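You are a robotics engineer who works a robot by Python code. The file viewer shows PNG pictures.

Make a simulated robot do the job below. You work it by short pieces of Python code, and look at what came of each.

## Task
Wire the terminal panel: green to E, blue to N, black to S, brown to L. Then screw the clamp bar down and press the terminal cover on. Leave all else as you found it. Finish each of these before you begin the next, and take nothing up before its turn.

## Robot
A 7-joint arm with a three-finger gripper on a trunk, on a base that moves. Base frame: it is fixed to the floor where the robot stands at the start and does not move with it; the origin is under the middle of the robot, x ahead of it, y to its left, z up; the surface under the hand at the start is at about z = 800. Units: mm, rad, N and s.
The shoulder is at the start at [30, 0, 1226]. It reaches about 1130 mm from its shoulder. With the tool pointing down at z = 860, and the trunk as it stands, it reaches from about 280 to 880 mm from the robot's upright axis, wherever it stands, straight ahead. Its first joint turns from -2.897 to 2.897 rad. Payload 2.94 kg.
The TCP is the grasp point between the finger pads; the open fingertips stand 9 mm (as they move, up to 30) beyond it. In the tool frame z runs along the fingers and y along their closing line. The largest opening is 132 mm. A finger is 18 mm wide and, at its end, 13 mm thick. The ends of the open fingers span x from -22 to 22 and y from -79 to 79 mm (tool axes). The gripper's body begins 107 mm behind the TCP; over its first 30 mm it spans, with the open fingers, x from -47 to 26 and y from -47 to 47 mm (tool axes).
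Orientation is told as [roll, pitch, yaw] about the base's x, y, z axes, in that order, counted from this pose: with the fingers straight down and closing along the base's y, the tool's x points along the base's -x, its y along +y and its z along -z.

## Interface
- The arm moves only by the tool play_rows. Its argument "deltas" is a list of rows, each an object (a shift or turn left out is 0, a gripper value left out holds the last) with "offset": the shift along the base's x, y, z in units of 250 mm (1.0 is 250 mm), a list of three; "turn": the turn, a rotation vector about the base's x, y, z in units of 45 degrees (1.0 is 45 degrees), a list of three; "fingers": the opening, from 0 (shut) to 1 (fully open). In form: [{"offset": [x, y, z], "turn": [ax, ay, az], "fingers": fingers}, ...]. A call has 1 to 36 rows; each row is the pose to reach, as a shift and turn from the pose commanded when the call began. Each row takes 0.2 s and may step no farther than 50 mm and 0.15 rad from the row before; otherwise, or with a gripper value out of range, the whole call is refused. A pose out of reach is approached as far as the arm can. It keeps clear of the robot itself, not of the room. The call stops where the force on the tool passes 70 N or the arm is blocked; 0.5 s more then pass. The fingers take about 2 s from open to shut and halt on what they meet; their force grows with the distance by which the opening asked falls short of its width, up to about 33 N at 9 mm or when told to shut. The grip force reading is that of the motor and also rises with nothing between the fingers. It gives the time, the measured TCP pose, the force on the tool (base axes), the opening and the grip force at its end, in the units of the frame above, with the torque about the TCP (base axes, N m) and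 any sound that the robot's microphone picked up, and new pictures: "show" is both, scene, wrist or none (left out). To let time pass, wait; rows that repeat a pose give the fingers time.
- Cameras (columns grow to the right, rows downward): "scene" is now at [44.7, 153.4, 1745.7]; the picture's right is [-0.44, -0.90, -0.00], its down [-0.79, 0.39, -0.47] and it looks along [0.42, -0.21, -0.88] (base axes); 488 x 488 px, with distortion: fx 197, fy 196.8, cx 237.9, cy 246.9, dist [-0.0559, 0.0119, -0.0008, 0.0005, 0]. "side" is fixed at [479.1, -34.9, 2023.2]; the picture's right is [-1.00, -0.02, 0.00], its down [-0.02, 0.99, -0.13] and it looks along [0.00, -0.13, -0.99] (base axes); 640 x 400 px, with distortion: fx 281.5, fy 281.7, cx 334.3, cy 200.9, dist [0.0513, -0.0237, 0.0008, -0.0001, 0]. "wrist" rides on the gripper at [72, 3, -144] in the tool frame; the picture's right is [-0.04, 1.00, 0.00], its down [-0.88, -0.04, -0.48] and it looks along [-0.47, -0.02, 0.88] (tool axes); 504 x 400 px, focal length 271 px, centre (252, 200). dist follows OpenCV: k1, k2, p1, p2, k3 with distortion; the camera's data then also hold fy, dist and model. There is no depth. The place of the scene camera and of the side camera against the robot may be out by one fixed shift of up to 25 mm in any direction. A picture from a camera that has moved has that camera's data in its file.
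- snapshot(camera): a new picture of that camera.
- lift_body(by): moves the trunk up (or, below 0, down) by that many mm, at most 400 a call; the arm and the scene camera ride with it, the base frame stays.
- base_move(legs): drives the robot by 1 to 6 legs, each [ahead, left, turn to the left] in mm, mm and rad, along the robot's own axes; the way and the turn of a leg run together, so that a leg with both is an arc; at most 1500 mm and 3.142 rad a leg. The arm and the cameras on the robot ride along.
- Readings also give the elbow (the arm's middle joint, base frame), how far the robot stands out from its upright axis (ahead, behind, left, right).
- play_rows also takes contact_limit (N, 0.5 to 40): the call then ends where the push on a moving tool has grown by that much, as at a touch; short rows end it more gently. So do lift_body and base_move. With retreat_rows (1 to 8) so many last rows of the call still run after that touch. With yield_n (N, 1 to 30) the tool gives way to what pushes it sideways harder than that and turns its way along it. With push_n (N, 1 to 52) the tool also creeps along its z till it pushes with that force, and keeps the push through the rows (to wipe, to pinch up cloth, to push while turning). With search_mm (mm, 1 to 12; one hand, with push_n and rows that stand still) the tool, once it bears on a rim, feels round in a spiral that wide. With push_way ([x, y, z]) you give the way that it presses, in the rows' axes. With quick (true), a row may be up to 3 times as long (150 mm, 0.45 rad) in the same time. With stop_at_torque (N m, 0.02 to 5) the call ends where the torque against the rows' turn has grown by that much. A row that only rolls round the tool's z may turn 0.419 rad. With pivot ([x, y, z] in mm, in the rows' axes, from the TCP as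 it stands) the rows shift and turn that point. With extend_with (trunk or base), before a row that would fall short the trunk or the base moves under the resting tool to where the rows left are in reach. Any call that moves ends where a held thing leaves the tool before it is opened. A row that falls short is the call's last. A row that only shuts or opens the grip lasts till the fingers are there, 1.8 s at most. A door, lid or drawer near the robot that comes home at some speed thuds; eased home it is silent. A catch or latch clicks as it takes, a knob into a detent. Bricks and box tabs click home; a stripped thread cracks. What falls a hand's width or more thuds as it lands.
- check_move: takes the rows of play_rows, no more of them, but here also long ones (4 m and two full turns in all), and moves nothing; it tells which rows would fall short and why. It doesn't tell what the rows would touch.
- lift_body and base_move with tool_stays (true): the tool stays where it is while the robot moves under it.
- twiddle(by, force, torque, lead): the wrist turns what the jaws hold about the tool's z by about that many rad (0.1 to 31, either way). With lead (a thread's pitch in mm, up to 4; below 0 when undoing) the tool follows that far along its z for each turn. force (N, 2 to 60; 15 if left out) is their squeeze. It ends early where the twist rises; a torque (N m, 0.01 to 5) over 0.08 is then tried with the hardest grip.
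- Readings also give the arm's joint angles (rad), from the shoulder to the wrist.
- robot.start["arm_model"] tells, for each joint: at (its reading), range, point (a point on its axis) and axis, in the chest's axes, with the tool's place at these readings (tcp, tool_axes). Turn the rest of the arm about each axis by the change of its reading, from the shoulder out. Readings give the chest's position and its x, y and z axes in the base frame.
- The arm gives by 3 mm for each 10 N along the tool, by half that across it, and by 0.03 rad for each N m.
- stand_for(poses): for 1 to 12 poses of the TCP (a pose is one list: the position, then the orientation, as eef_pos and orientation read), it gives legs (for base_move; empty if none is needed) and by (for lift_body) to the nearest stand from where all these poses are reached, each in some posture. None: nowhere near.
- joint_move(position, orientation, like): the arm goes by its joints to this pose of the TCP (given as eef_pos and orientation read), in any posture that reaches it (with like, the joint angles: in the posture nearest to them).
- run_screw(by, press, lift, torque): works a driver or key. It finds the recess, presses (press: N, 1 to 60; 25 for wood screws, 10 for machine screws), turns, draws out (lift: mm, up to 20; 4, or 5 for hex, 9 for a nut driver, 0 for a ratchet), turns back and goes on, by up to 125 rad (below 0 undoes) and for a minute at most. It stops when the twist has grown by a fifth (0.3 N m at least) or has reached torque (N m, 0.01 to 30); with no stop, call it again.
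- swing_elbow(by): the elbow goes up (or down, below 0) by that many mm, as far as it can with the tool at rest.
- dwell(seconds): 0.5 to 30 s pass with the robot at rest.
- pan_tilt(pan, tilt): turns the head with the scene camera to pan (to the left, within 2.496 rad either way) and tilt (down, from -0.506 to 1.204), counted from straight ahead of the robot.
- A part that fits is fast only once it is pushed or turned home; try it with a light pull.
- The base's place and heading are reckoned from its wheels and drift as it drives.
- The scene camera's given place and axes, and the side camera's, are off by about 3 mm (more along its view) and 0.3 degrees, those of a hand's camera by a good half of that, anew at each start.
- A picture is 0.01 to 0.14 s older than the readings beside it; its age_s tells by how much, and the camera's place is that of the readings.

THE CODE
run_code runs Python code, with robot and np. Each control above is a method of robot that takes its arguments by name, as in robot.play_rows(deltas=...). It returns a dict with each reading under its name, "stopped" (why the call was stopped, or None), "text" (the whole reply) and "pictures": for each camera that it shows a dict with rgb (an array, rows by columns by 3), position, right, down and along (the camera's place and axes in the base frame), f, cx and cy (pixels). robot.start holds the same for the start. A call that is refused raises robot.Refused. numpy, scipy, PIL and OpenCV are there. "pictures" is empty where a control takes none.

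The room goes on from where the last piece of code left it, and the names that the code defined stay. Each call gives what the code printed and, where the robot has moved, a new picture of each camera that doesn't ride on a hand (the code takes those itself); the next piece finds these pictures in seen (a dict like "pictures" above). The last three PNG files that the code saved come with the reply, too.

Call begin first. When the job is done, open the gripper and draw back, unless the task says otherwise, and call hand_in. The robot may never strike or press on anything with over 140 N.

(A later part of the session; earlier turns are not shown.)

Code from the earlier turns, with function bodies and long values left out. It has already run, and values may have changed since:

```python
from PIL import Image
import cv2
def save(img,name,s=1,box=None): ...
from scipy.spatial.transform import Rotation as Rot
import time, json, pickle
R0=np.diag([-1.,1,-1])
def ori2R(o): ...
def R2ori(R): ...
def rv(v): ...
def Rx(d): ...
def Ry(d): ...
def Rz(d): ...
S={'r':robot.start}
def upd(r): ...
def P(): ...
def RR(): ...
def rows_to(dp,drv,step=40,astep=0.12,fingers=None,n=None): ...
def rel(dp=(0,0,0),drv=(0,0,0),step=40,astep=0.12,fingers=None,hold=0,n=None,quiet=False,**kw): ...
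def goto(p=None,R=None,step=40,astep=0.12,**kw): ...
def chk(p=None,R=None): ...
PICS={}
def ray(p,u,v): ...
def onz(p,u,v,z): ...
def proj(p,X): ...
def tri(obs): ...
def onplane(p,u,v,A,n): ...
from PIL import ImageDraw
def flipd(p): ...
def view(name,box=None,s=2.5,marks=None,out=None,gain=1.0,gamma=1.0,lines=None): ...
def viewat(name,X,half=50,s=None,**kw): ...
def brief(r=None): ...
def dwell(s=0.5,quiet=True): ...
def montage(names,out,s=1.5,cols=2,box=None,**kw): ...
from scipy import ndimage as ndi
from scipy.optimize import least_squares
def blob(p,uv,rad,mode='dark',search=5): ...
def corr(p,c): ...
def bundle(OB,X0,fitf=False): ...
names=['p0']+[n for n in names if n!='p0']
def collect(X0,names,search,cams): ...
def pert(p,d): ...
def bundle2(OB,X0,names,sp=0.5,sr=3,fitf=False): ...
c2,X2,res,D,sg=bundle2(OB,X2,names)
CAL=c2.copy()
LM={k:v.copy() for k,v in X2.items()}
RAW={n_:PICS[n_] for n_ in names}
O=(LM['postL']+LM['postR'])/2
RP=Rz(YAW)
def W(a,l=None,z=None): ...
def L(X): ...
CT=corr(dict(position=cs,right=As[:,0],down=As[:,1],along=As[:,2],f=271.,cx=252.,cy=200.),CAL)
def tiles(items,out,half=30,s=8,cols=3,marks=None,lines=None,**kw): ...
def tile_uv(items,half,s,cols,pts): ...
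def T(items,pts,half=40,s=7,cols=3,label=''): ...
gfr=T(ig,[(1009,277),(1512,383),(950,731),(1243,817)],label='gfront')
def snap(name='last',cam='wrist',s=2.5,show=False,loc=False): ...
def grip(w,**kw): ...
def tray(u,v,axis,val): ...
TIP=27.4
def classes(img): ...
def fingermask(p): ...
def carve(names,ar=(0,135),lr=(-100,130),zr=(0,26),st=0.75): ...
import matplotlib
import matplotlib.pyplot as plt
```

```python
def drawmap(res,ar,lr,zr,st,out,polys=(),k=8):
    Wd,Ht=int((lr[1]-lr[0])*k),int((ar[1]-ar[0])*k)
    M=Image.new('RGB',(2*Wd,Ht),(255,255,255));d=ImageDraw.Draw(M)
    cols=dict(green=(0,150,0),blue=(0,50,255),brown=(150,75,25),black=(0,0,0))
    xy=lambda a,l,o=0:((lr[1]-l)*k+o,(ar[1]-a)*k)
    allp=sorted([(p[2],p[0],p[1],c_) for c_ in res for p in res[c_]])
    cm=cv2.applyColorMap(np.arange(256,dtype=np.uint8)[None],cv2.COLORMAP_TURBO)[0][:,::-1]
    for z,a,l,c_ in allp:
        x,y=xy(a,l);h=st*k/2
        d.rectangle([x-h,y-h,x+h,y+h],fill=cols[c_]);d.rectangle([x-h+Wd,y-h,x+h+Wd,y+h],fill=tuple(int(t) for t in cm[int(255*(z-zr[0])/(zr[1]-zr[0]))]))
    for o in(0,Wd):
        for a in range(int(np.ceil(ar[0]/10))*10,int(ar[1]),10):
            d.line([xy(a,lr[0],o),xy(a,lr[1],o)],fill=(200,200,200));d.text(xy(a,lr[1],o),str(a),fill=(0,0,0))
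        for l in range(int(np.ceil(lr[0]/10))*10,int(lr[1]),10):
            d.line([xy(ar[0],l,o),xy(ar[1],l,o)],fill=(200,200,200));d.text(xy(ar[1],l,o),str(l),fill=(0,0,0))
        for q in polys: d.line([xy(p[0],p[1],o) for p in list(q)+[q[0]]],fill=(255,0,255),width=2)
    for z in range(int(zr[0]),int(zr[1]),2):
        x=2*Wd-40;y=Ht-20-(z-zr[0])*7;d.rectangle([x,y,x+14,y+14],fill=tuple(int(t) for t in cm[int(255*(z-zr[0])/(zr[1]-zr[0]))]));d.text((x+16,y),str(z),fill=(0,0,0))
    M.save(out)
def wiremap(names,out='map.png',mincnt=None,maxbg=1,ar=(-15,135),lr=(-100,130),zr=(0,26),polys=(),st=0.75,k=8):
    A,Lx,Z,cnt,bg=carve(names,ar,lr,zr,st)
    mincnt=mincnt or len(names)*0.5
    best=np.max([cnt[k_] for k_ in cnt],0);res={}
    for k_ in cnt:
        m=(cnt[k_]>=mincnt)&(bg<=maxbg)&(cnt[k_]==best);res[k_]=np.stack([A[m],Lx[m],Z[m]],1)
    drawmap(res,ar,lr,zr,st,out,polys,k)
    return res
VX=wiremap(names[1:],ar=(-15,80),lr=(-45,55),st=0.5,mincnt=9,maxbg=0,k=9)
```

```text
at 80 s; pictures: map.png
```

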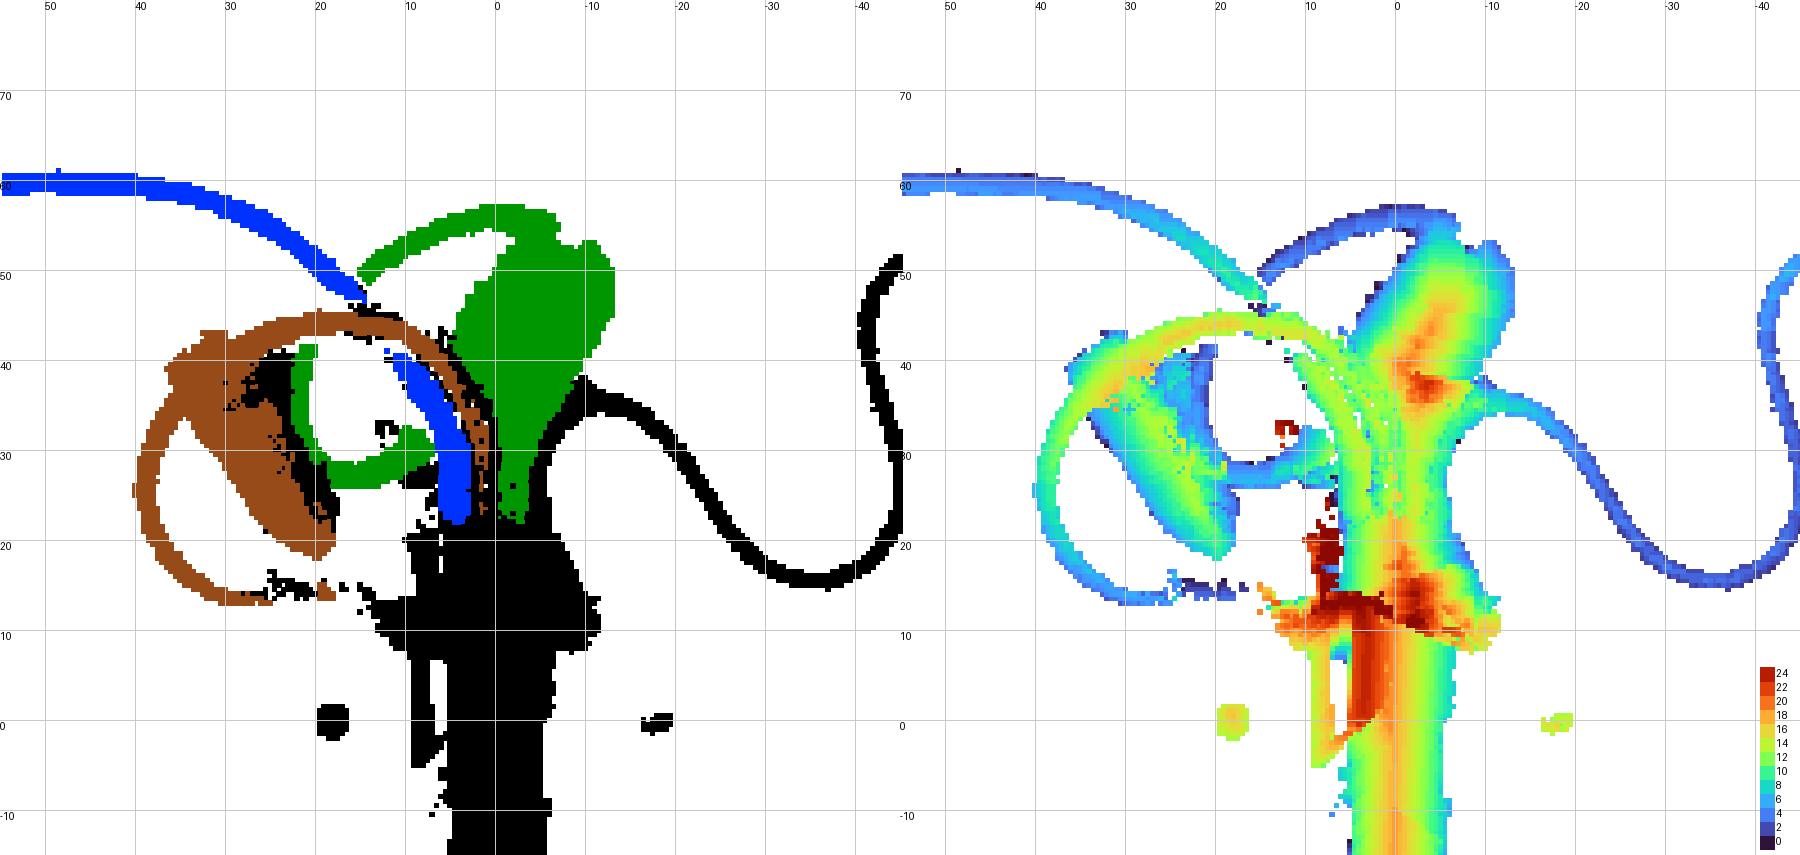

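```python
RES=0.4
def sample(p,C,e1,e2,h1,h2,res=RES):
    n1,n2=int(round(h1/res)),int(round(h2/res))
    g1,g2=np.meshgrid(np.arange(-n1,n1+1)*res,np.arange(-n2,n2+1)*res)
    pts=C+g1[...,None]*e1+g2[...,None]*e2
    uv=proj(p,pts.reshape(-1,3)).reshape(g1.shape+(2,)).astype(np.float32)-0.5
    ok=(uv[...,0]>0)&(uv[...,0]<503)&(uv[...,1]>0)&(uv[...,1]<399)
    return cv2.remap(p['rgb'].astype(np.float32),uv[...,0],uv[...,1],cv2.INTER_CUBIC),ok
EA,EL,EZ=RP[:,0],RP[:,1],RP[:,2]
def ortho(names,C,e1,e2,h1,h2,res=RES):
    st=[]
    for n_ in names:
        im,ok=sample(PICS[n_],C,e1,e2,h1,h2,res);im[~ok]=np.nan;st.append(im)
    import warnings
    with warnings.catch_warnings():
        warnings.simplefilter('ignore');return np.nan_to_num(np.nanmedian(st,0))
def saveo(im,out,s=1): Image.fromarray(np.clip(im,0,255).astype(np.uint8)).resize((int(im.shape[1]*s),int(im.shape[0]*s)),Image.BICUBIC).save(out)
CALN=names[1:]
saveo(ortho(CALN,W(70,0,0.1),-EL,-EA,160,130),'a.png',1.5)
ims=[ortho(CALN,W(148,0,z),-EL,-EA,55,35,0.2) for z in (29,30,31)]
saveo(np.vstack(ims),'b.png',1.3)
saveo(ortho(['p1','p2','r0','q1','r1'],W(132.67,0,16),-EL,-EZ,50,20,0.2),'c.png',2)
```

```text
at 80 s; pictures: a.png, b.png, c.png
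```

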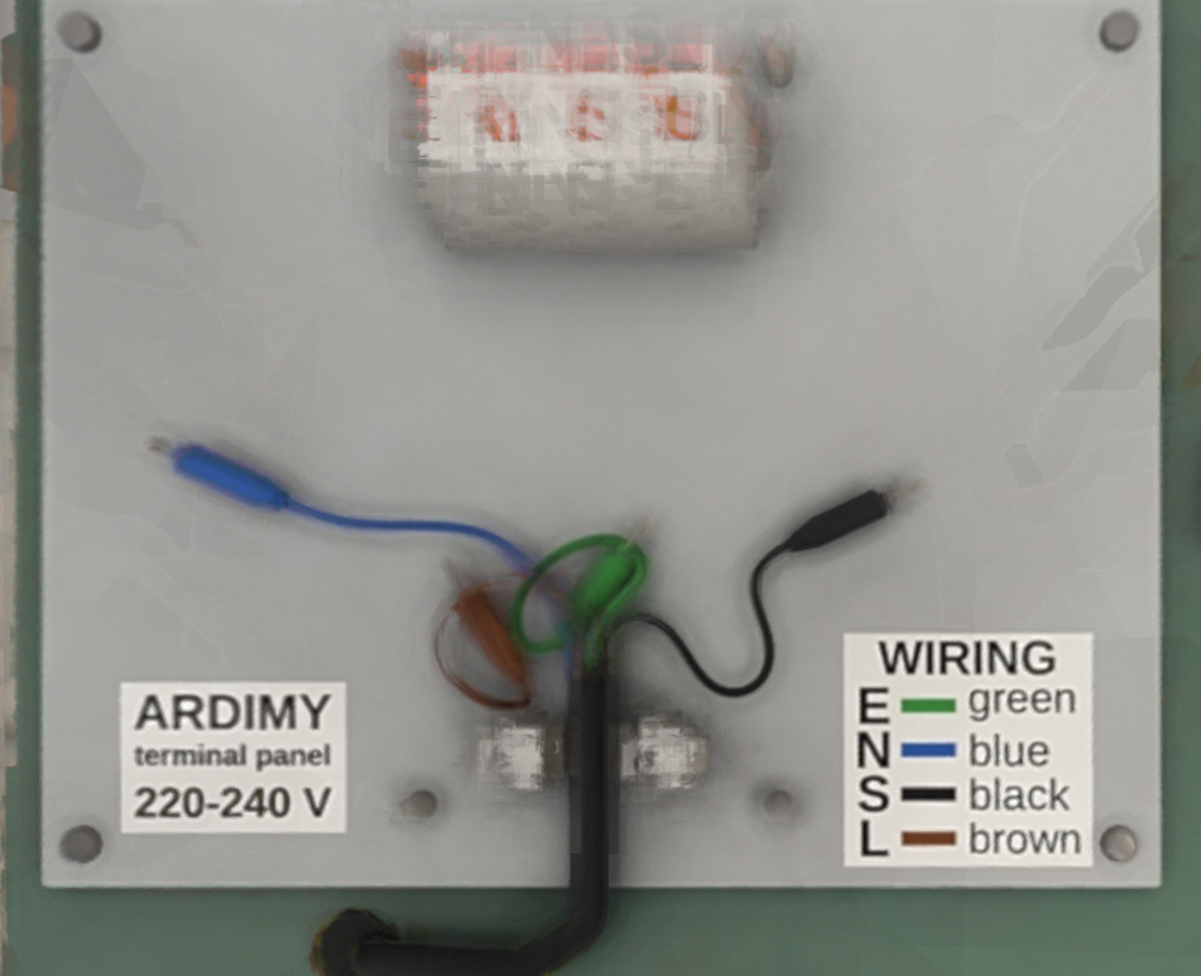

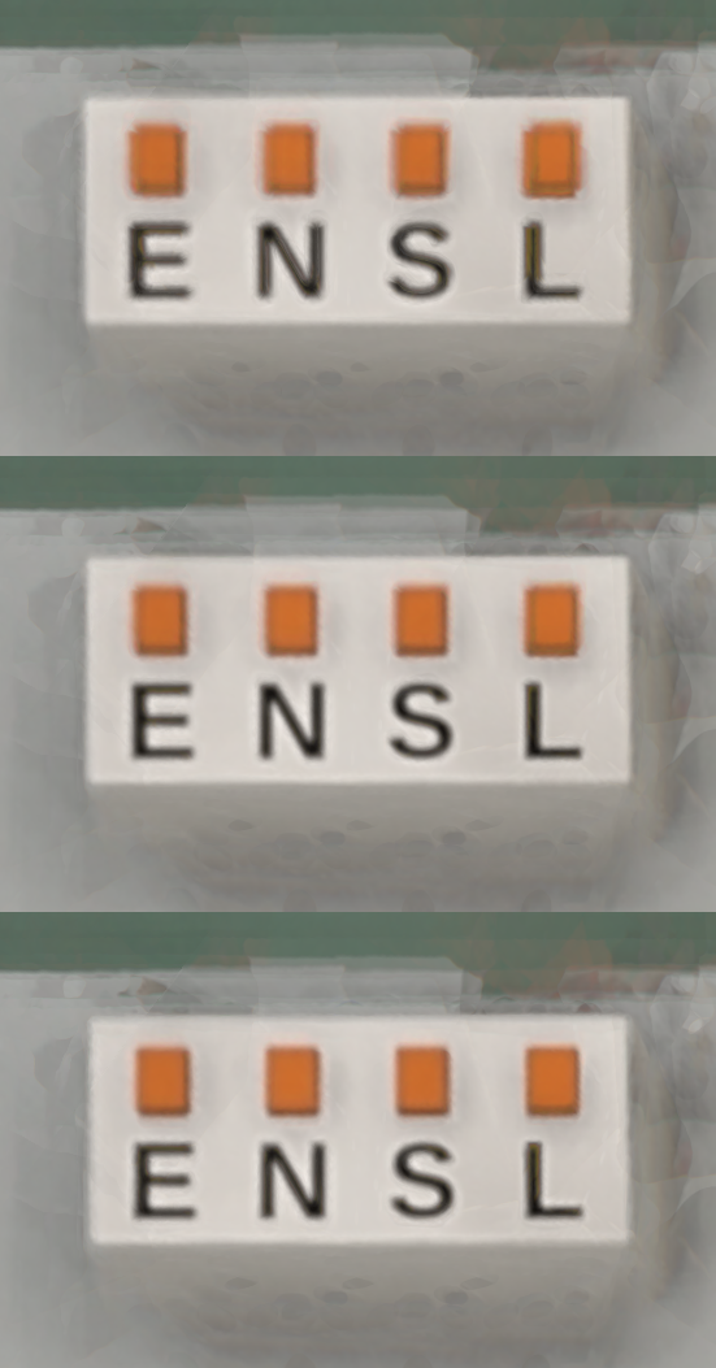

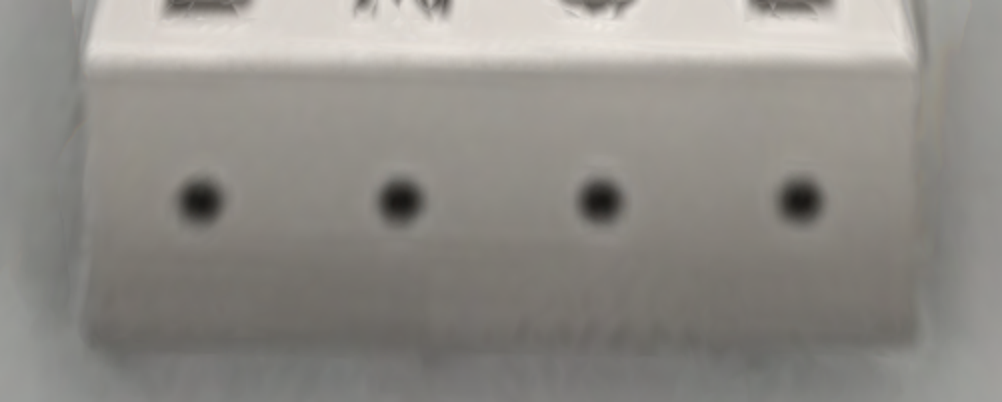

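```python
PAT={}
def addpat(k,C,e1,e2,h1,h2,nm=None):
    PAT[k]=dict(C=C,e1=e1,e2=e2,h1=h1,h2=h2,T=ortho(nm or CALN,C,e1,e2,h1,h2).astype(np.float32))
for i,k in enumerate('ENSL'):
    addpat('t'+k,W(143,30-20*i,30.1),-EL,-EA,6.8,7.2)
    addpat('b'+k,W(157.07,30-20*i,31.25),-EL,-EA,6,6.8)
    addpat('h'+k,W(132.67,30-20*i,15.92),-EL,-EZ,4.4,4.4,['p1','p2','r0','q1','r1'])
o2=lambda x,y:(70-(y-488)/3.75,-(x-600.5)/3.75)
for j,(x,y) in enumerate([(150,712),(195,712),(240,712),(280,712),(318,712),(150,802),(195,802),(240,802),(280,802),(318,802),(170,755),(300,755),
   (897,657),(945,657),(995,657),(1040,657),(872,705),(872,750),(872,794),(872,840),(928,705),(928,750),(928,794),(928,840),(990,702),(1052,702),(1005,750),(990,795),(1050,795),(990,840),(1058,840)]):
    a,l=o2(x,y);addpat('p%d'%j,W(a,l,0.1),-EL,-EA,8 if x==928 else 6.4,6)
for j,(x,y) in enumerate([(81,843),(1119,843),(81,32),(1119,31)]):
    a,l=o2(x,y);addpat('c%d'%j,W(a,l,0.8),-EL,-EA,8,8)
addpat('postL',LM['postL'],-EL,-EA,5,5);addpat('postR',LM['postR'],-EL,-EA,5,5)
def matchpat(p,q,m=3.2,thr=0.85):
    C=q['C'];n=np.cross(q['e1'],q['e2']);dv=p['position']-C;dist=np.linalg.norm(dv)
    cs=abs(dv@n)/dist
    if cs<0.3 or (C-p['position'])@p['along']<50: return None
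    if q['e2']@EZ<-0.5 and dv@EA>0: return None
    im,ok=sample(p,C,q['e1'],q['e2'],q['h1']+m,q['h2']+m)
    if not ok.all(): return None
    a=im.mean(2);t=q['T'].mean(2)
    sc=cv2.matchTemplate(a,t,cv2.TM_CCOEFF_NORMED)
    iy,ix=np.unravel_index(np.argmax(sc),sc.shape)
    if sc[iy,ix]<thr or iy in(0,sc.shape[0]-1) or ix in(0,sc.shape[1]-1): return None
    sub=im[iy:iy+t.shape[0],ix:ix+t.shape[1]]
    if not 0.6<sub.mean()/q['T'].mean()<1.6: return None
    pk=lambda a,b,c:0.5*(a-c)/(a-2*b+c)
    dx=(ix+pk(*sc[iy,ix-1:ix+2])-(sc.shape[1]-1)/2)*RES;dy=(iy+pk(*sc[iy-1:iy+2,ix])-(sc.shape[0]-1)/2)*RES
    return proj(p,C+dx*q['e1']+dy*q['e2']),sc[iy,ix]
SKIP=set()
def locate(p,verbose=False):
    cur=p;d=np.zeros(6)
    for it in range(2):
        ob=[(k,q['C'],matchpat(cur,q,3.2 if it==0 else 1.6)) for k,q in PAT.items() if k not in SKIP];ob=[o for o in ob if o[2]]
        if len(ob)<2: return dict(p,n=0,d=d,rms=0)
        Xs=np.array([o[1] for o in ob]);uv=np.array([o[2][0] for o in ob])
        sg=np.array([0.35 if o[0][0]=='c' or o[0].startswith('post') else 0.12 for o in ob])[:,None]
        f=lambda d:np.r_[((proj(pert(p,d),Xs)-uv)/sg).ravel(),d/np.array([.7,.7,.7,2.5,2.5,2.5])]
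        s=least_squares(f,d,loss='cauchy',f_scale=2.5) if it else least_squares(f,d,loss='soft_l1',f_scale=2);d=s.x;cur=pert(p,d)
    res=proj(cur,Xs)-uv
    cur['n']=len(ob);cur['d']=d;cur['rms']=float(np.median(np.linalg.norm(res,axis=1)));cur['used']=[o[0] for o in ob]
    if verbose: print([(o[0],r_.round(2).tolist()) for o,r_ in zip(ob,res)])
    return cur
CTA=np.stack([CT['right'],CT['down'],CT['along']],1)
def toolpose(p):
    A=np.stack([p['right'],p['down'],p['along']],1)
    R=Rot.from_matrix(A@np.linalg.inv(CTA)).as_matrix()
    return p['position']-R@CT['position'],R
def pang(R): return np.degrees(Rot.from_matrix(RP.T@R@R0.T).as_euler('xyz'))
CUR={}
def look(name='last',show=False,s=2.5,quiet=False):
    p=locate(snap(name));t,R=toolpose(p);p['T']=t;p['TR']=R;PICS[name]=p;CUR['t'],CUR['R']=t,R
    if not quiet: print(name,'TCP(panel)',L(t).round(2),'rpy',pang(R).round(2),'n',p['n'],'rms %.2f'%p['rms'],'| read',L(P()).round(1))
    if show: view(name,s=s)
    return p
for n_,d in list(zip(names,D))[:8]:
    q=locate(corr(RAW[n_],CAL));print(n_,q['n'],round(q['rms'],2),(q['position']-PICS[n_]['position']).round(2),(toolpose(q)[0]-toolpose(PICS[n_])[0]).round(2))
t0=time.time()
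for i in range(3): dwell(0.5);look()
print(time.time()-t0,PICS['last']['used'])
```

```text
p0 41 0.08 [ 0.54 -0.04 -0.49] [ 0.34 -0.06 -0.53]
p1 48 0.06 [ 0.02  0.23 -0.08] [ 0.02  0.08 -0.08]
p2 43 0.07 [-0.11  0.09 -0.18] [-0.02  0.02 -0.07]
q1 18 0.05 [ 0.07 -0.41  0.11] [-0.07 -0.22  0.16]
q2 33 0.05 [0.16 0.07 0.19] [ 0.06 -0.06  0.1 ]
q3 43 0.08 [0.22 0.21 0.13] [0.11 0.02 0.06]
q4 24 0.04 [ 0.11 -0.02  0.14] [ 0.01 -0.05  0.1 ]
q5 23 0.04 [ 0.09 -0.02  0.13] [-0.   -0.05  0.09]
last TCP(panel) [ 93.94 -60.48  57.13] rpy [0.04 0.   0.08] n 16 rms 0.06 | read [ 95.  -60.3  57.2]
last TCP(panel) [ 94.18 -60.64  57.51] rpy [ 0.05 -0.01  0.08] n 16 rms 0.05 | read [ 95.1 -60.4  57.5]
last TCP(panel) [ 94.17 -60.64  57.47] rpy [ 0.05 -0.01  0.08] n 16 rms 0.05 | read [ 95.1 -60.4  57.4]
5.339129447937012 ['tE', 'bE', 'hE', 'tN', 'hN', 'p4', 'p12', 'p13', 'p14', 'p15', 'p16', 'p20', 'p24', 'p25', 'c2', 'c3']
at 81 s; pictures: scene, side
```

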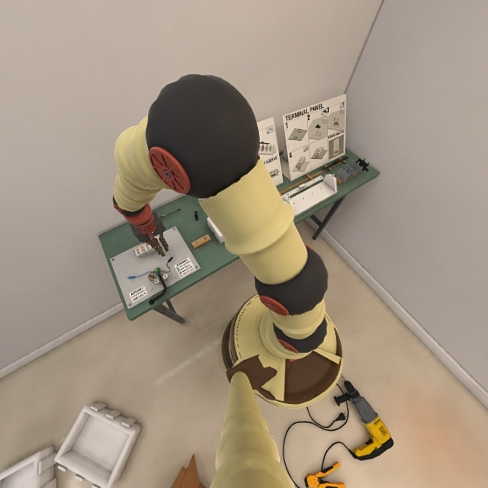

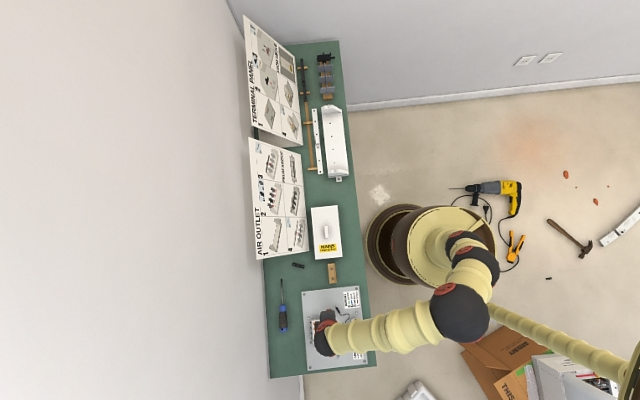

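```python
def PR(yaw=0,pitch=0,roll=0): return RP@Rz(yaw)@Ry(pitch)@Rx(roll)@R0
def mv(t=None,R=None,step=30,astep=0.1,**kw):
    dp=np.zeros(3) if t is None else np.array(t)-CUR['t']
    drv=np.zeros(3) if R is None else Rot.from_matrix(R@CUR['R'].T).as_rotvec()
    n=max(np.linalg.norm(dp)/step,np.linalg.norm(drv)/astep)
    if n>34:
        f=33/n;r=rel(dp*f,drv*f,step,astep,**kw);CUR['t']=CUR['t']+dp*f;CUR['R']=rv(drv*f)@CUR['R']
        if r['stopped']: return r
        return mv(t,R,step,astep,**kw)
    r=rel(dp,drv,step,astep,**kw)
    CUR['t']=CUR['t']+dp;CUR['R']=rv(drv)@CUR['R']
    if any('out of reach' in k for k in r): brief(r)
    return r
def servo(t,R,tol=0.3,it=3,name='last',**kw):
    kw.setdefault('quiet',True)
    for i in range(it):
        r=mv(t,R,**kw);dwell(0.5);look(name,quiet=True)
        e=np.linalg.norm(CUR['t']-t);ea=np.degrees(np.linalg.norm(Rot.from_matrix(R@CUR['R'].T).as_rotvec()))
        if r['stopped'] or (e<tol and ea<0.35): break
    p=PICS[name];print('servo',i+1,'TCP',L(CUR['t']).round(2),'err',((CUR['t']-t)@RP).round(2),'rpy',pang(CUR['R']).round(2),'n',p['n'],'F',S['r'].get('mean force'))
    return r
def hd(y): return RP@np.array([np.cos(np.radians(y)),np.sin(np.radians(y)),0])
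def atz(X,z): X=np.array(X,float).copy();X[2]=O[2]+z;return X
grip(12.5)
gy=-38.0
servo(atz(gfr+hd(gy)*10,TIP+22),PR(gy))
view('last',(170,150,340,320),6,out='a.png',gamma=0.8)
```

```text
t 82.7 p [498.1, 266.6, 862.4] o [0.009, -0.003, 0.12] F [-0.3, -0.2, 0.2] T [-0.01, -0.02, -0.01] w 12.7 gf 0.2  [('mean force', [0.04, -0.08, 0.14])]
servo 3 TCP [ 60.56 -12.32  49.91] err [0.58 0.74 0.51] rpy [ -0.05   0.17 -38.26] n 28 F [0.08, -0.2, -0.23]
at 87 s; pictures: scene, side, a.png
```

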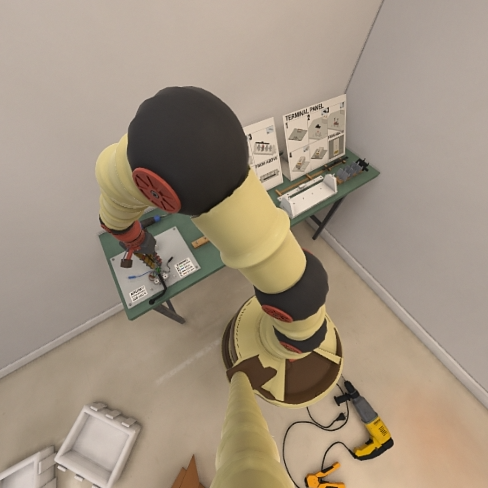

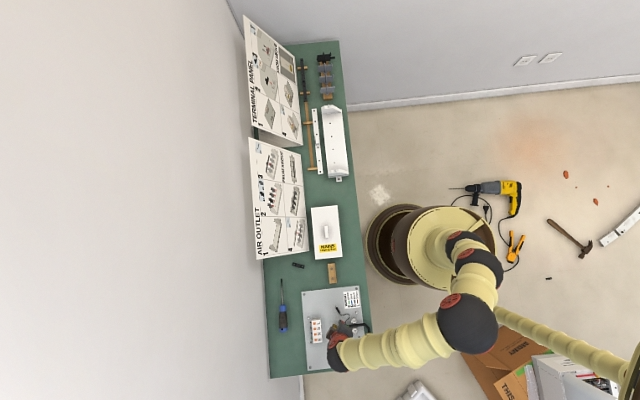

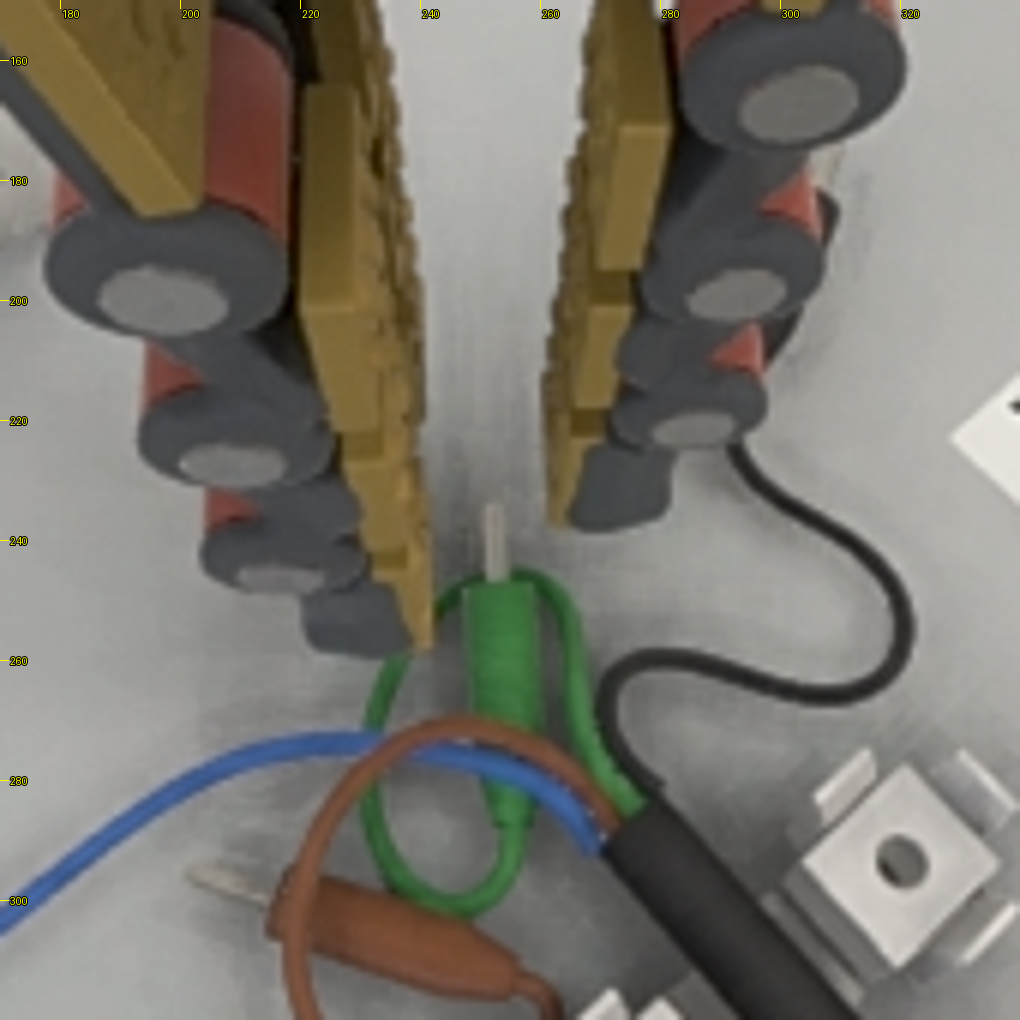

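```python
look()
for d in [(0,0,0),(0,0,0),(0.5,0,0),(0.5,0,0),(-0.5,0,0),(-0.5,0,0),(0,0.5,0),(0,0.5,0),(0,-0.5,0),(0,-0.5,0),(0,0,0.5),(0,0,0.5),(0,0,-0.5),(0,0,-0.5),(0,0,0),(0,0,0)]:
    t0=CUR['t'].copy();rel(RP@np.array(d),quiet=True);look(quiet=True);t1=CUR['t'].copy();dwell(1.0);look(quiet=True)
    print(d,((t1-t0)@RP).round(2),((CUR['t']-t0)@RP).round(2),L(CUR['t']).round(2),pang(CUR['R']).round(2),'read',L(P()).round(1),S['r']['chest position'])
```

```text
last TCP(panel) [ 60.56 -12.32  49.91] rpy [ -0.05   0.17 -38.26] n 28 rms 0.06 | read [ 60.9 -11.3  48.9]
(0, 0, 0) [ 0.02 -0.01 -0.05] [ 0.   -0.   -0.03] [ 60.56 -12.32  49.88] [ -0.06   0.17 -38.26] read [ 60.9 -11.4  48.8] [4.0, 2.7, 1025.7]
(0, 0, 0) [ 0.01 -0.01  0.02] [-0.   -0.   -0.01] [ 60.56 -12.32  49.87] [ -0.06   0.17 -38.26] read [ 60.9 -11.3  48.8] [4.0, 2.7, 1025.7]
(0.5, 0, 0) [ 1.6  -0.65  0.29] [ 1.45 -0.33  0.58] [ 62.01 -12.65  50.45] [ -0.06   0.2  -38.26] read [ 61.6 -11.6  50.8] [4.0, 2.7, 1025.7]
(0.5, 0, 0) [ 0.46 -0.06 -0.79] [ 0.53 -0.05 -0.76] [ 62.54 -12.7   49.68] [ -0.05   0.21 -38.26] read [ 61.7 -11.7  49.7] [4.0, 2.7, 1025.7]
(-0.5, 0, 0) [-0.01 -0.96  1.27] [-0.04 -0.89  1.2 ] [ 62.5  -13.59  50.89] [ -0.06   0.18 -38.26] read [ 62.  -13.2  50.7] [4.0, 2.7, 1025.7]
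(-0.5, 0, 0) [-0.91 -0.39  0.17] [-1.27  0.2  -0.66] [ 61.23 -13.39  50.22] [ -0.07   0.17 -38.25] read [ 61.8 -13.6  50.4] [4.0, 2.8, 1025.7]
(0, 0.5, 0) [0.25 1.54 0.29] [0.19 1.33 0.26] [ 61.42 -12.06  50.49] [ -0.07   0.18 -38.26] read [ 61.4 -10.9  50.1] [4.0, 2.7, 1025.7]
(0, 0.5, 0) [-0.4   0.56  0.28] [0.17 0.5  0.42] [ 61.59 -11.57  50.91] [ -0.08   0.18 -38.25] read [ 61.5 -10.4  50.5] [4.0, 2.8, 1025.7]
(0, -0.5, 0) [-0.02 -0.9   0.22] [-0.07 -0.95  0.24] [ 61.52 -12.52  51.15] [ -0.04   0.18 -38.25] read [ 62.1 -11.1  52.1] [4.0, 2.7, 1025.7]
(0, -0.5, 0) [ 0.01 -0.02  0.  ] [ 0.51 -0.09 -0.78] [ 62.04 -12.62  50.37] [ -0.05   0.16 -38.26] read [ 62.6 -12.4  50.6] [4.0, 2.7, 1025.7]
(0, 0, 0.5) [-0.3   0.61  1.39] [-0.34 -0.36  1.37] [ 61.7  -12.98  51.74] [ -0.08   0.17 -38.27] read [ 61.7 -12.6  51.3] [4.0, 2.8, 1025.7]
(0, 0, 0.5) [0.02 0.01 0.01] [0.01 0.02 0.03] [ 61.71 -12.95  51.78] [ -0.08   0.17 -38.26] read [ 61.7 -12.5  51.3] [4.0, 2.7, 1025.7]
(0, 0, -0.5) [ 0.   -0.01 -0.01] [ 0.01 -0.   -0.02] [ 61.72 -12.96  51.76] [ -0.08   0.17 -38.26] read [ 61.7 -12.5  51.3] [4.0, 2.7, 1025.7]
(0, 0, -0.5) [-0.99 -0.49 -0.91] [-0.89 -0.37 -0.73] [ 60.83 -13.33  51.03] [ -0.07   0.2  -38.26] read [ 61.1 -12.5  49.2] [4.0, 2.7, 1025.7]
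(0, 0, 0) [-0.01 -0.   -0.  ] [-0.   -0.01 -0.01] [ 60.83 -13.34  51.02] [ -0.07   0.2  -38.26] read [ 61.1 -12.5  49.2] [4.0, 2.7, 1025.7]
(0, 0, 0) [-0.    0.01 -0.  ] [-0. -0.  0.] [ 60.82 -13.34  51.02] [ -0.07   0.2  -38.26] read [ 61.1 -12.5  49.2] [4.0, 2.7, 1025.7]
at 110 s; pictures: scene, side
```

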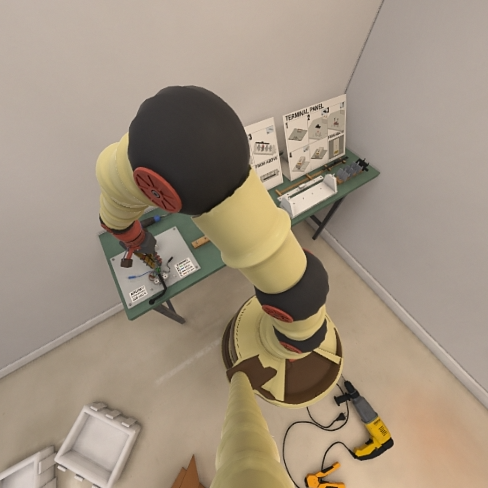

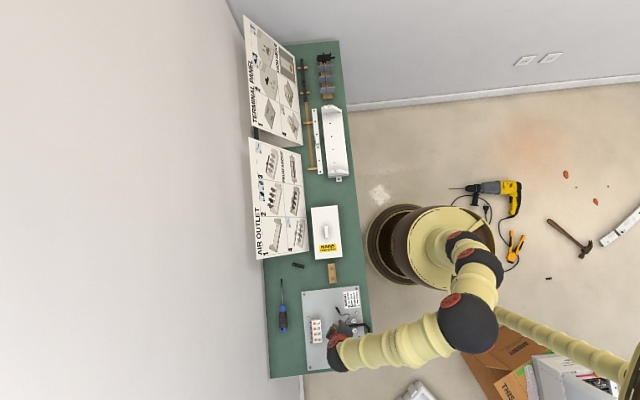

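```python
def shift(a,b,box):
    A=a[box[1]:box[3],box[0]:box[2]].mean(2).astype(np.float32);B=b[box[1]:box[3],box[0]:box[2]].mean(2).astype(np.float32)
    M=np.eye(2,3,dtype=np.float32);cc,M=cv2.findTransformECC(A,B,M,cv2.MOTION_TRANSLATION,(3,50,1e-5));return M[:,2].round(2)
p0_=look('ref',quiet=True)
for d in [(0.3,0,0)]*4+[(-0.3,0,0)]*4:
    rel(RP@np.array(d),quiet=True);dwell(1.0);p=look(quiet=True)
    print(d,'post',shift(p0_['rgb'],p['rgb'],(295,270,345,320)),'finger',shift(p0_['rgb'],p['rgb'],(178,180,220,215)),((p['T']-p0_['T'])@RP).round(2),p['d'].round(2),round(p['rms'],2))
```

```text
(0.3, 0, 0) post [0.76 0.48] finger [-0.08  0.  ] [ 0.48 -0.04 -0.8 ] [-0.61 -1.08  0.22 -0.32  1.12 -0.62] 0.07
(0.3, 0, 0) post [0.76 0.45] finger [-0.08  0.01] [ 0.48 -0.04 -0.81] [-0.61 -1.08  0.21 -0.33  1.14 -0.63] 0.06
(0.3, 0, 0) post [1.26 1.22] finger [-0.06  0.04] [ 1.   -0.08 -0.55] [-0.59 -1.06  0.27 -0.26  1.21 -0.56] 0.07
(0.3, 0, 0) post [1.71 2.09] finger [-0.07  0.04] [ 1.52 -0.13 -0.28] [ 0.48 -0.06 -0.28  0.53 -0.46 -0.42] 0.06
(-0.3, 0, 0) post [1.84 1.12] finger [-0.06  0.03] [ 1.2   0.37 -0.07] [ 0.5  -0.11 -0.27  0.34 -0.57 -0.44] 0.06
(-0.3, 0, 0) post [1.78 1.12] finger [-0.07  0.06] [ 1.18  0.34 -0.08] [ 0.49 -0.03 -0.27  0.44 -0.57 -0.45] 0.06
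(-0.3, 0, 0) post [1.8  1.11] finger [-0.07  0.05] [ 1.19  0.35 -0.08] [ 0.49 -0.12 -0.27  0.45 -0.56 -0.44] 0.06
(-0.3, 0, 0) post [1.82 1.1 ] finger [-0.08  0.04] [ 1.2   0.37 -0.08] [ 0.5  -0.1  -0.27  0.43 -0.54 -0.48] 0.06
at 121 s; pictures: scene, side
```

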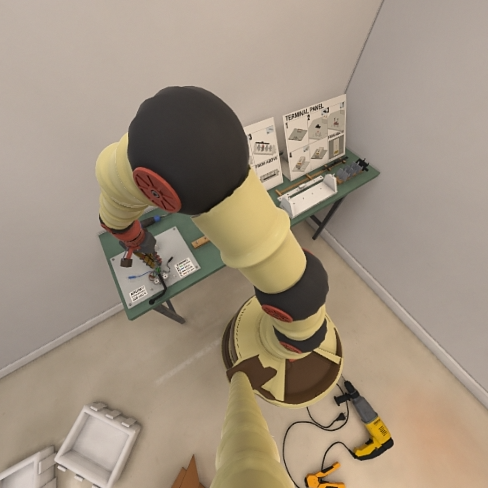

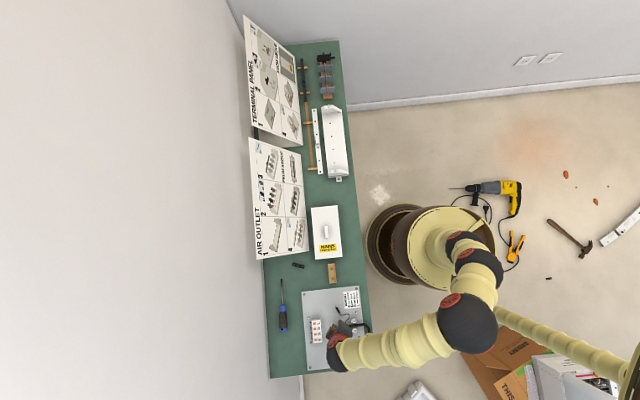

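```python
def servo(t,R,tol=0.55,it=4,name='last',wt=(1,1,1),**kw):
    kw.setdefault('quiet',True)
    for i in range(it):
        if i==0: r=mv(t,R,**kw)
        else:
            ea=np.degrees(np.linalg.norm(Rot.from_matrix(R@CUR['R'].T).as_rotvec()))
            r=mv(CUR['t']+0.75*(t-CUR['t']),R if ea>0.3 else None,**kw)
        dwell(0.6);look(name,quiet=True)
        e=np.linalg.norm(((CUR['t']-t)@(R@R0))*np.array(wt));ea=np.degrees(np.linalg.norm(Rot.from_matrix(R@CUR['R'].T).as_rotvec()))
        if r['stopped'] or (e<tol and ea<0.5): break
    p=PICS[name];print('servo',i+1,'TCP',L(CUR['t']).round(2),'err',((CUR['t']-t)@RP).round(2),'rpy',pang(CUR['R']).round(2),'n',p['n'],'F',S['r'].get('mean force'))
    return r
look()
servo(atz(gfr+hd(gy)*11,TIP+13),PR(gy))
servo(atz(gfr+hd(gy)*11,TIP+7),PR(gy),step=3,contact_limit=4)
view('last',(190,180,330,320),5,out='a.png',gamma=0.8)
servo(atz(gfr+hd(gy)*3.5,TIP+7),PR(gy),step=2,contact_limit=4)
view('last',(190,180,330,320),7,out='b.png',gamma=0.8)
```

```text
last TCP(panel) [ 62.02 -12.97  50.95] rpy [ -0.07   0.17 -38.26] n 29 rms 0.06 | read [ 62.8 -11.4  51.6]
servo 4 TCP [ 60.62 -12.92  40.16] err [-0.15  0.75 -0.24] rpy [  0.15  -0.21 -38.25] n 27 F [-0.22, 0.17, 0.18]
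servo 4 TCP [ 60.36 -13.25  34.42] err [-0.41  0.43  0.02] rpy [ -0.1   -0.13 -37.77] n 27 F [0.0, -0.04, -0.08]
servo 4 TCP [54.3  -9.09 34.82] err [-0.56 -0.03  0.42] rpy [  0.19  -0.06 -38.29] n 25 F [0.91, 0.49, 0.12]
at 142 s; pictures: scene, side, a.png, b.png
```

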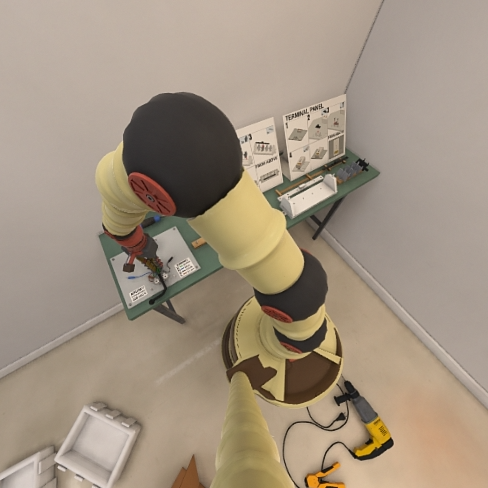

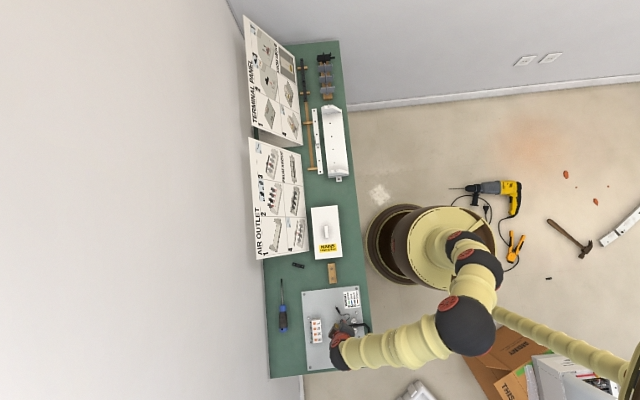

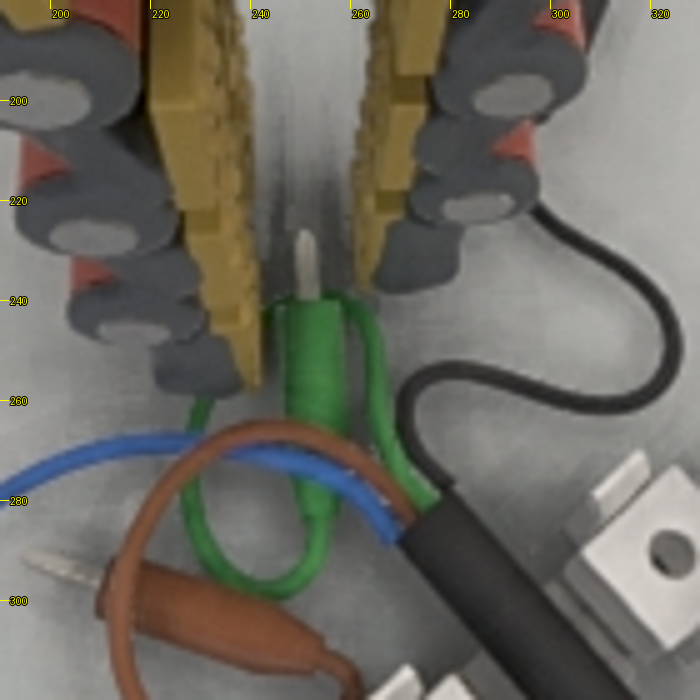

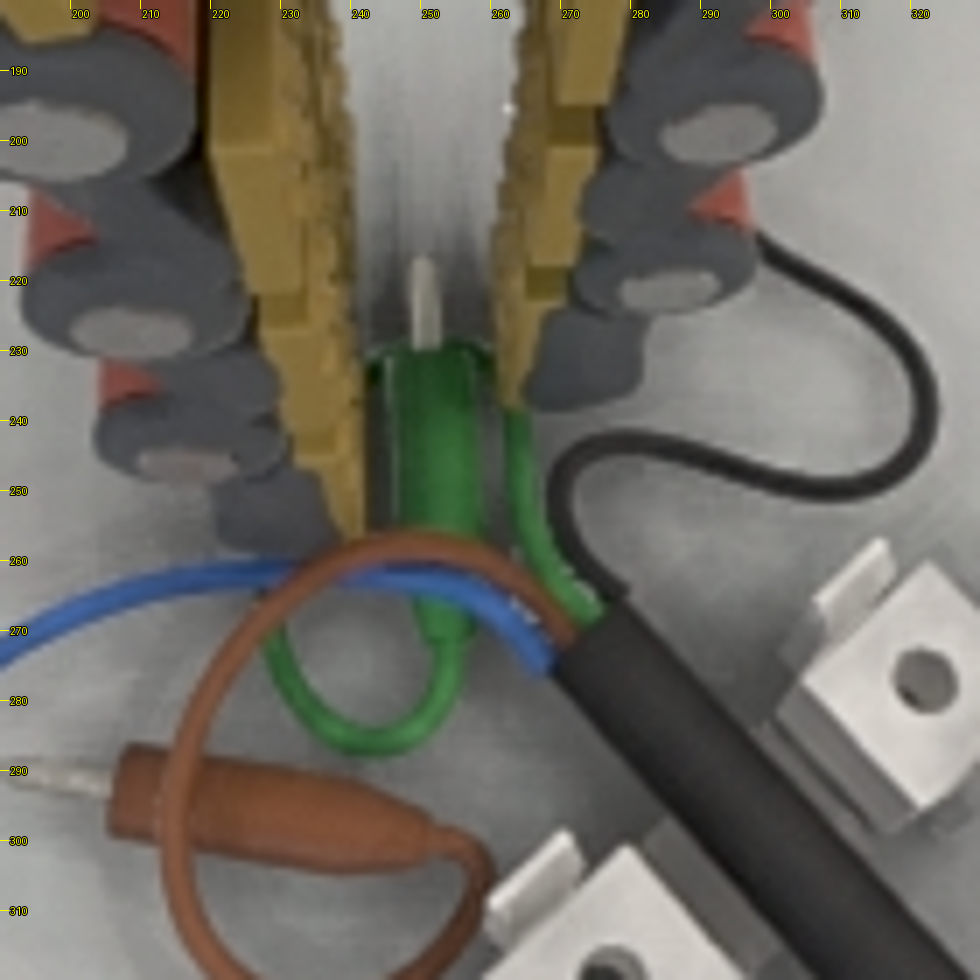

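```python
r=mv(atz(gfr+hd(gy)*3.5,TIP+3.2),None,step=1,contact_limit=6)
dwell(0.7,False);look()
view('last',(190,180,330,320),7,out='b.png',gamma=0.8)
```

```text
t 146.9 p [451.7, 315.7, 837.2] o [0.003, -0.001, -0.549] F [-1.2, -0.3, 2.9] T [0.0, 0.05, 0.01] w 12.8 gf 0.0  
t 148.1 p [451.6, 315.7, 837.2] o [0.003, -0.001, -0.549] F [0.0, -1.1, 1.0] T [0.0, 0.02, 0.01] w 12.8 gf 0.1  [('mean force', [0.35, -0.19, 1.66])]
last TCP(panel) [54.93 -8.7  30.85] rpy [  0.18  -0.04 -38.27] n 25 rms 0.05 | read [55.5 -7.2 31.1]
at 149 s; pictures: scene, side, b.png
```

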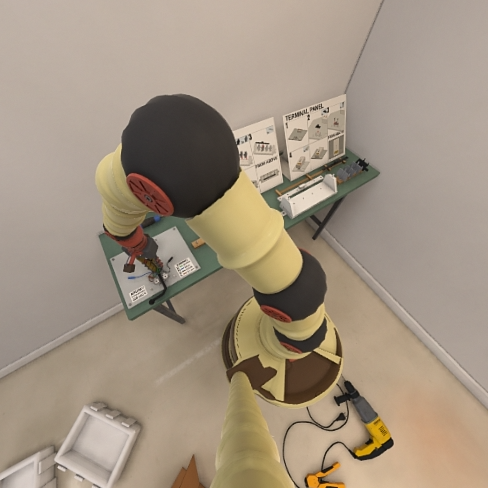

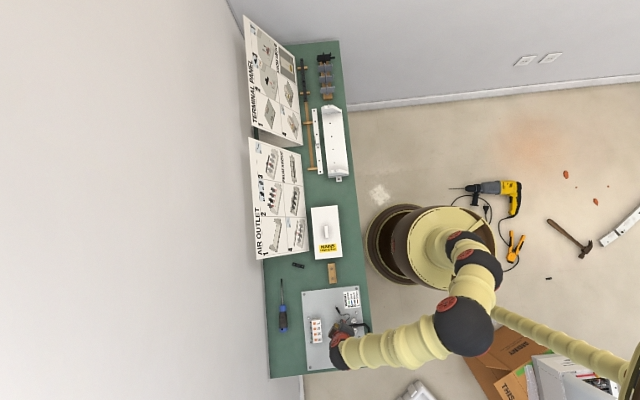

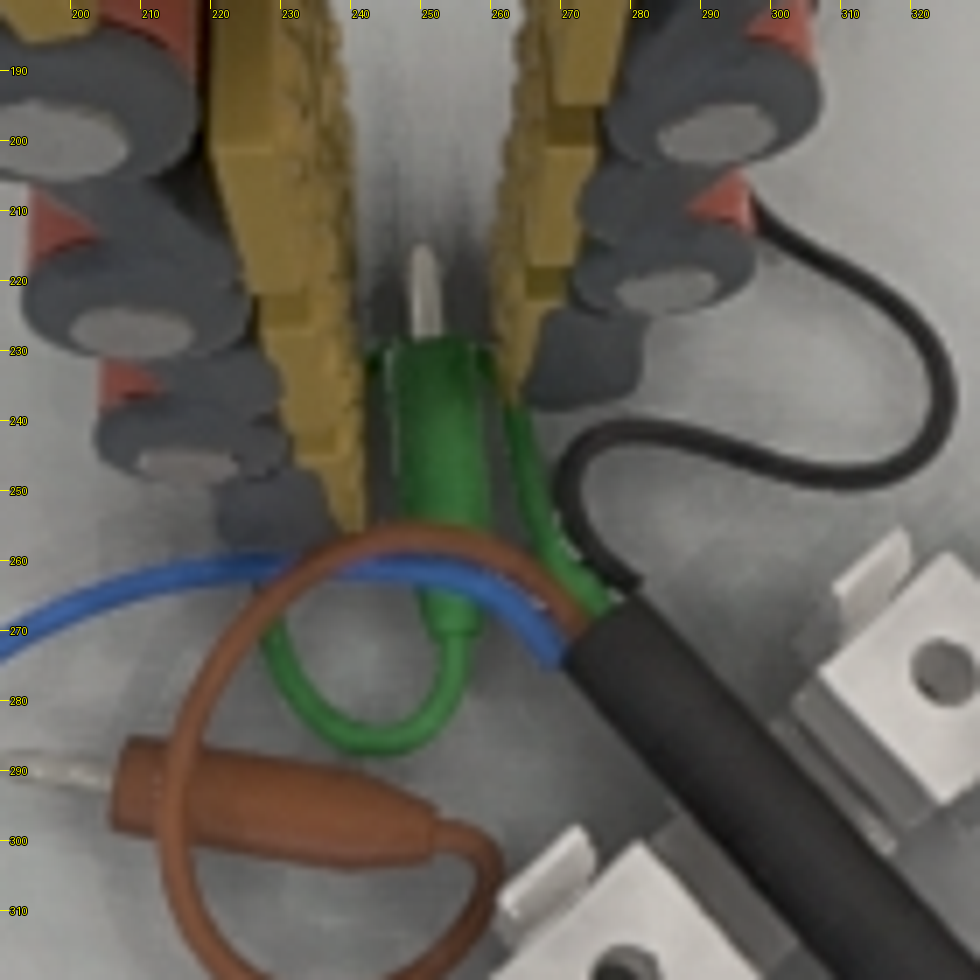

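```python
grip(4);dwell(0.7,False);look()
view('last',(190,180,330,320),7,out='b.png',gamma=0.8)
```

```text
t 153.1 p [453.4, 314.1, 836.7] o [0.002, -0.001, -0.549] F [1.4, 1.0, 1.4] T [0.01, -0.01, -0.05] w 8.4 gf 13.0  [('mean force', [0.18, 0.48, 1.7])]
t 154.2 p [453.2, 314.0, 836.7] o [0.002, -0.001, -0.549] F [1.4, 0.0, 0.8] T [0.04, 0.0, -0.03] w 8.4 gf 12.7  [('mean force', [1.55, 0.79, 1.05])]
last TCP(panel) [55.67 -8.63 30.41] rpy [ 1.700e-01  2.000e-02 -3.835e+01] n 26 rms 0.06 | read [56.9 -9.1 30.6]
at 155 s; pictures: scene, side, b.png
```

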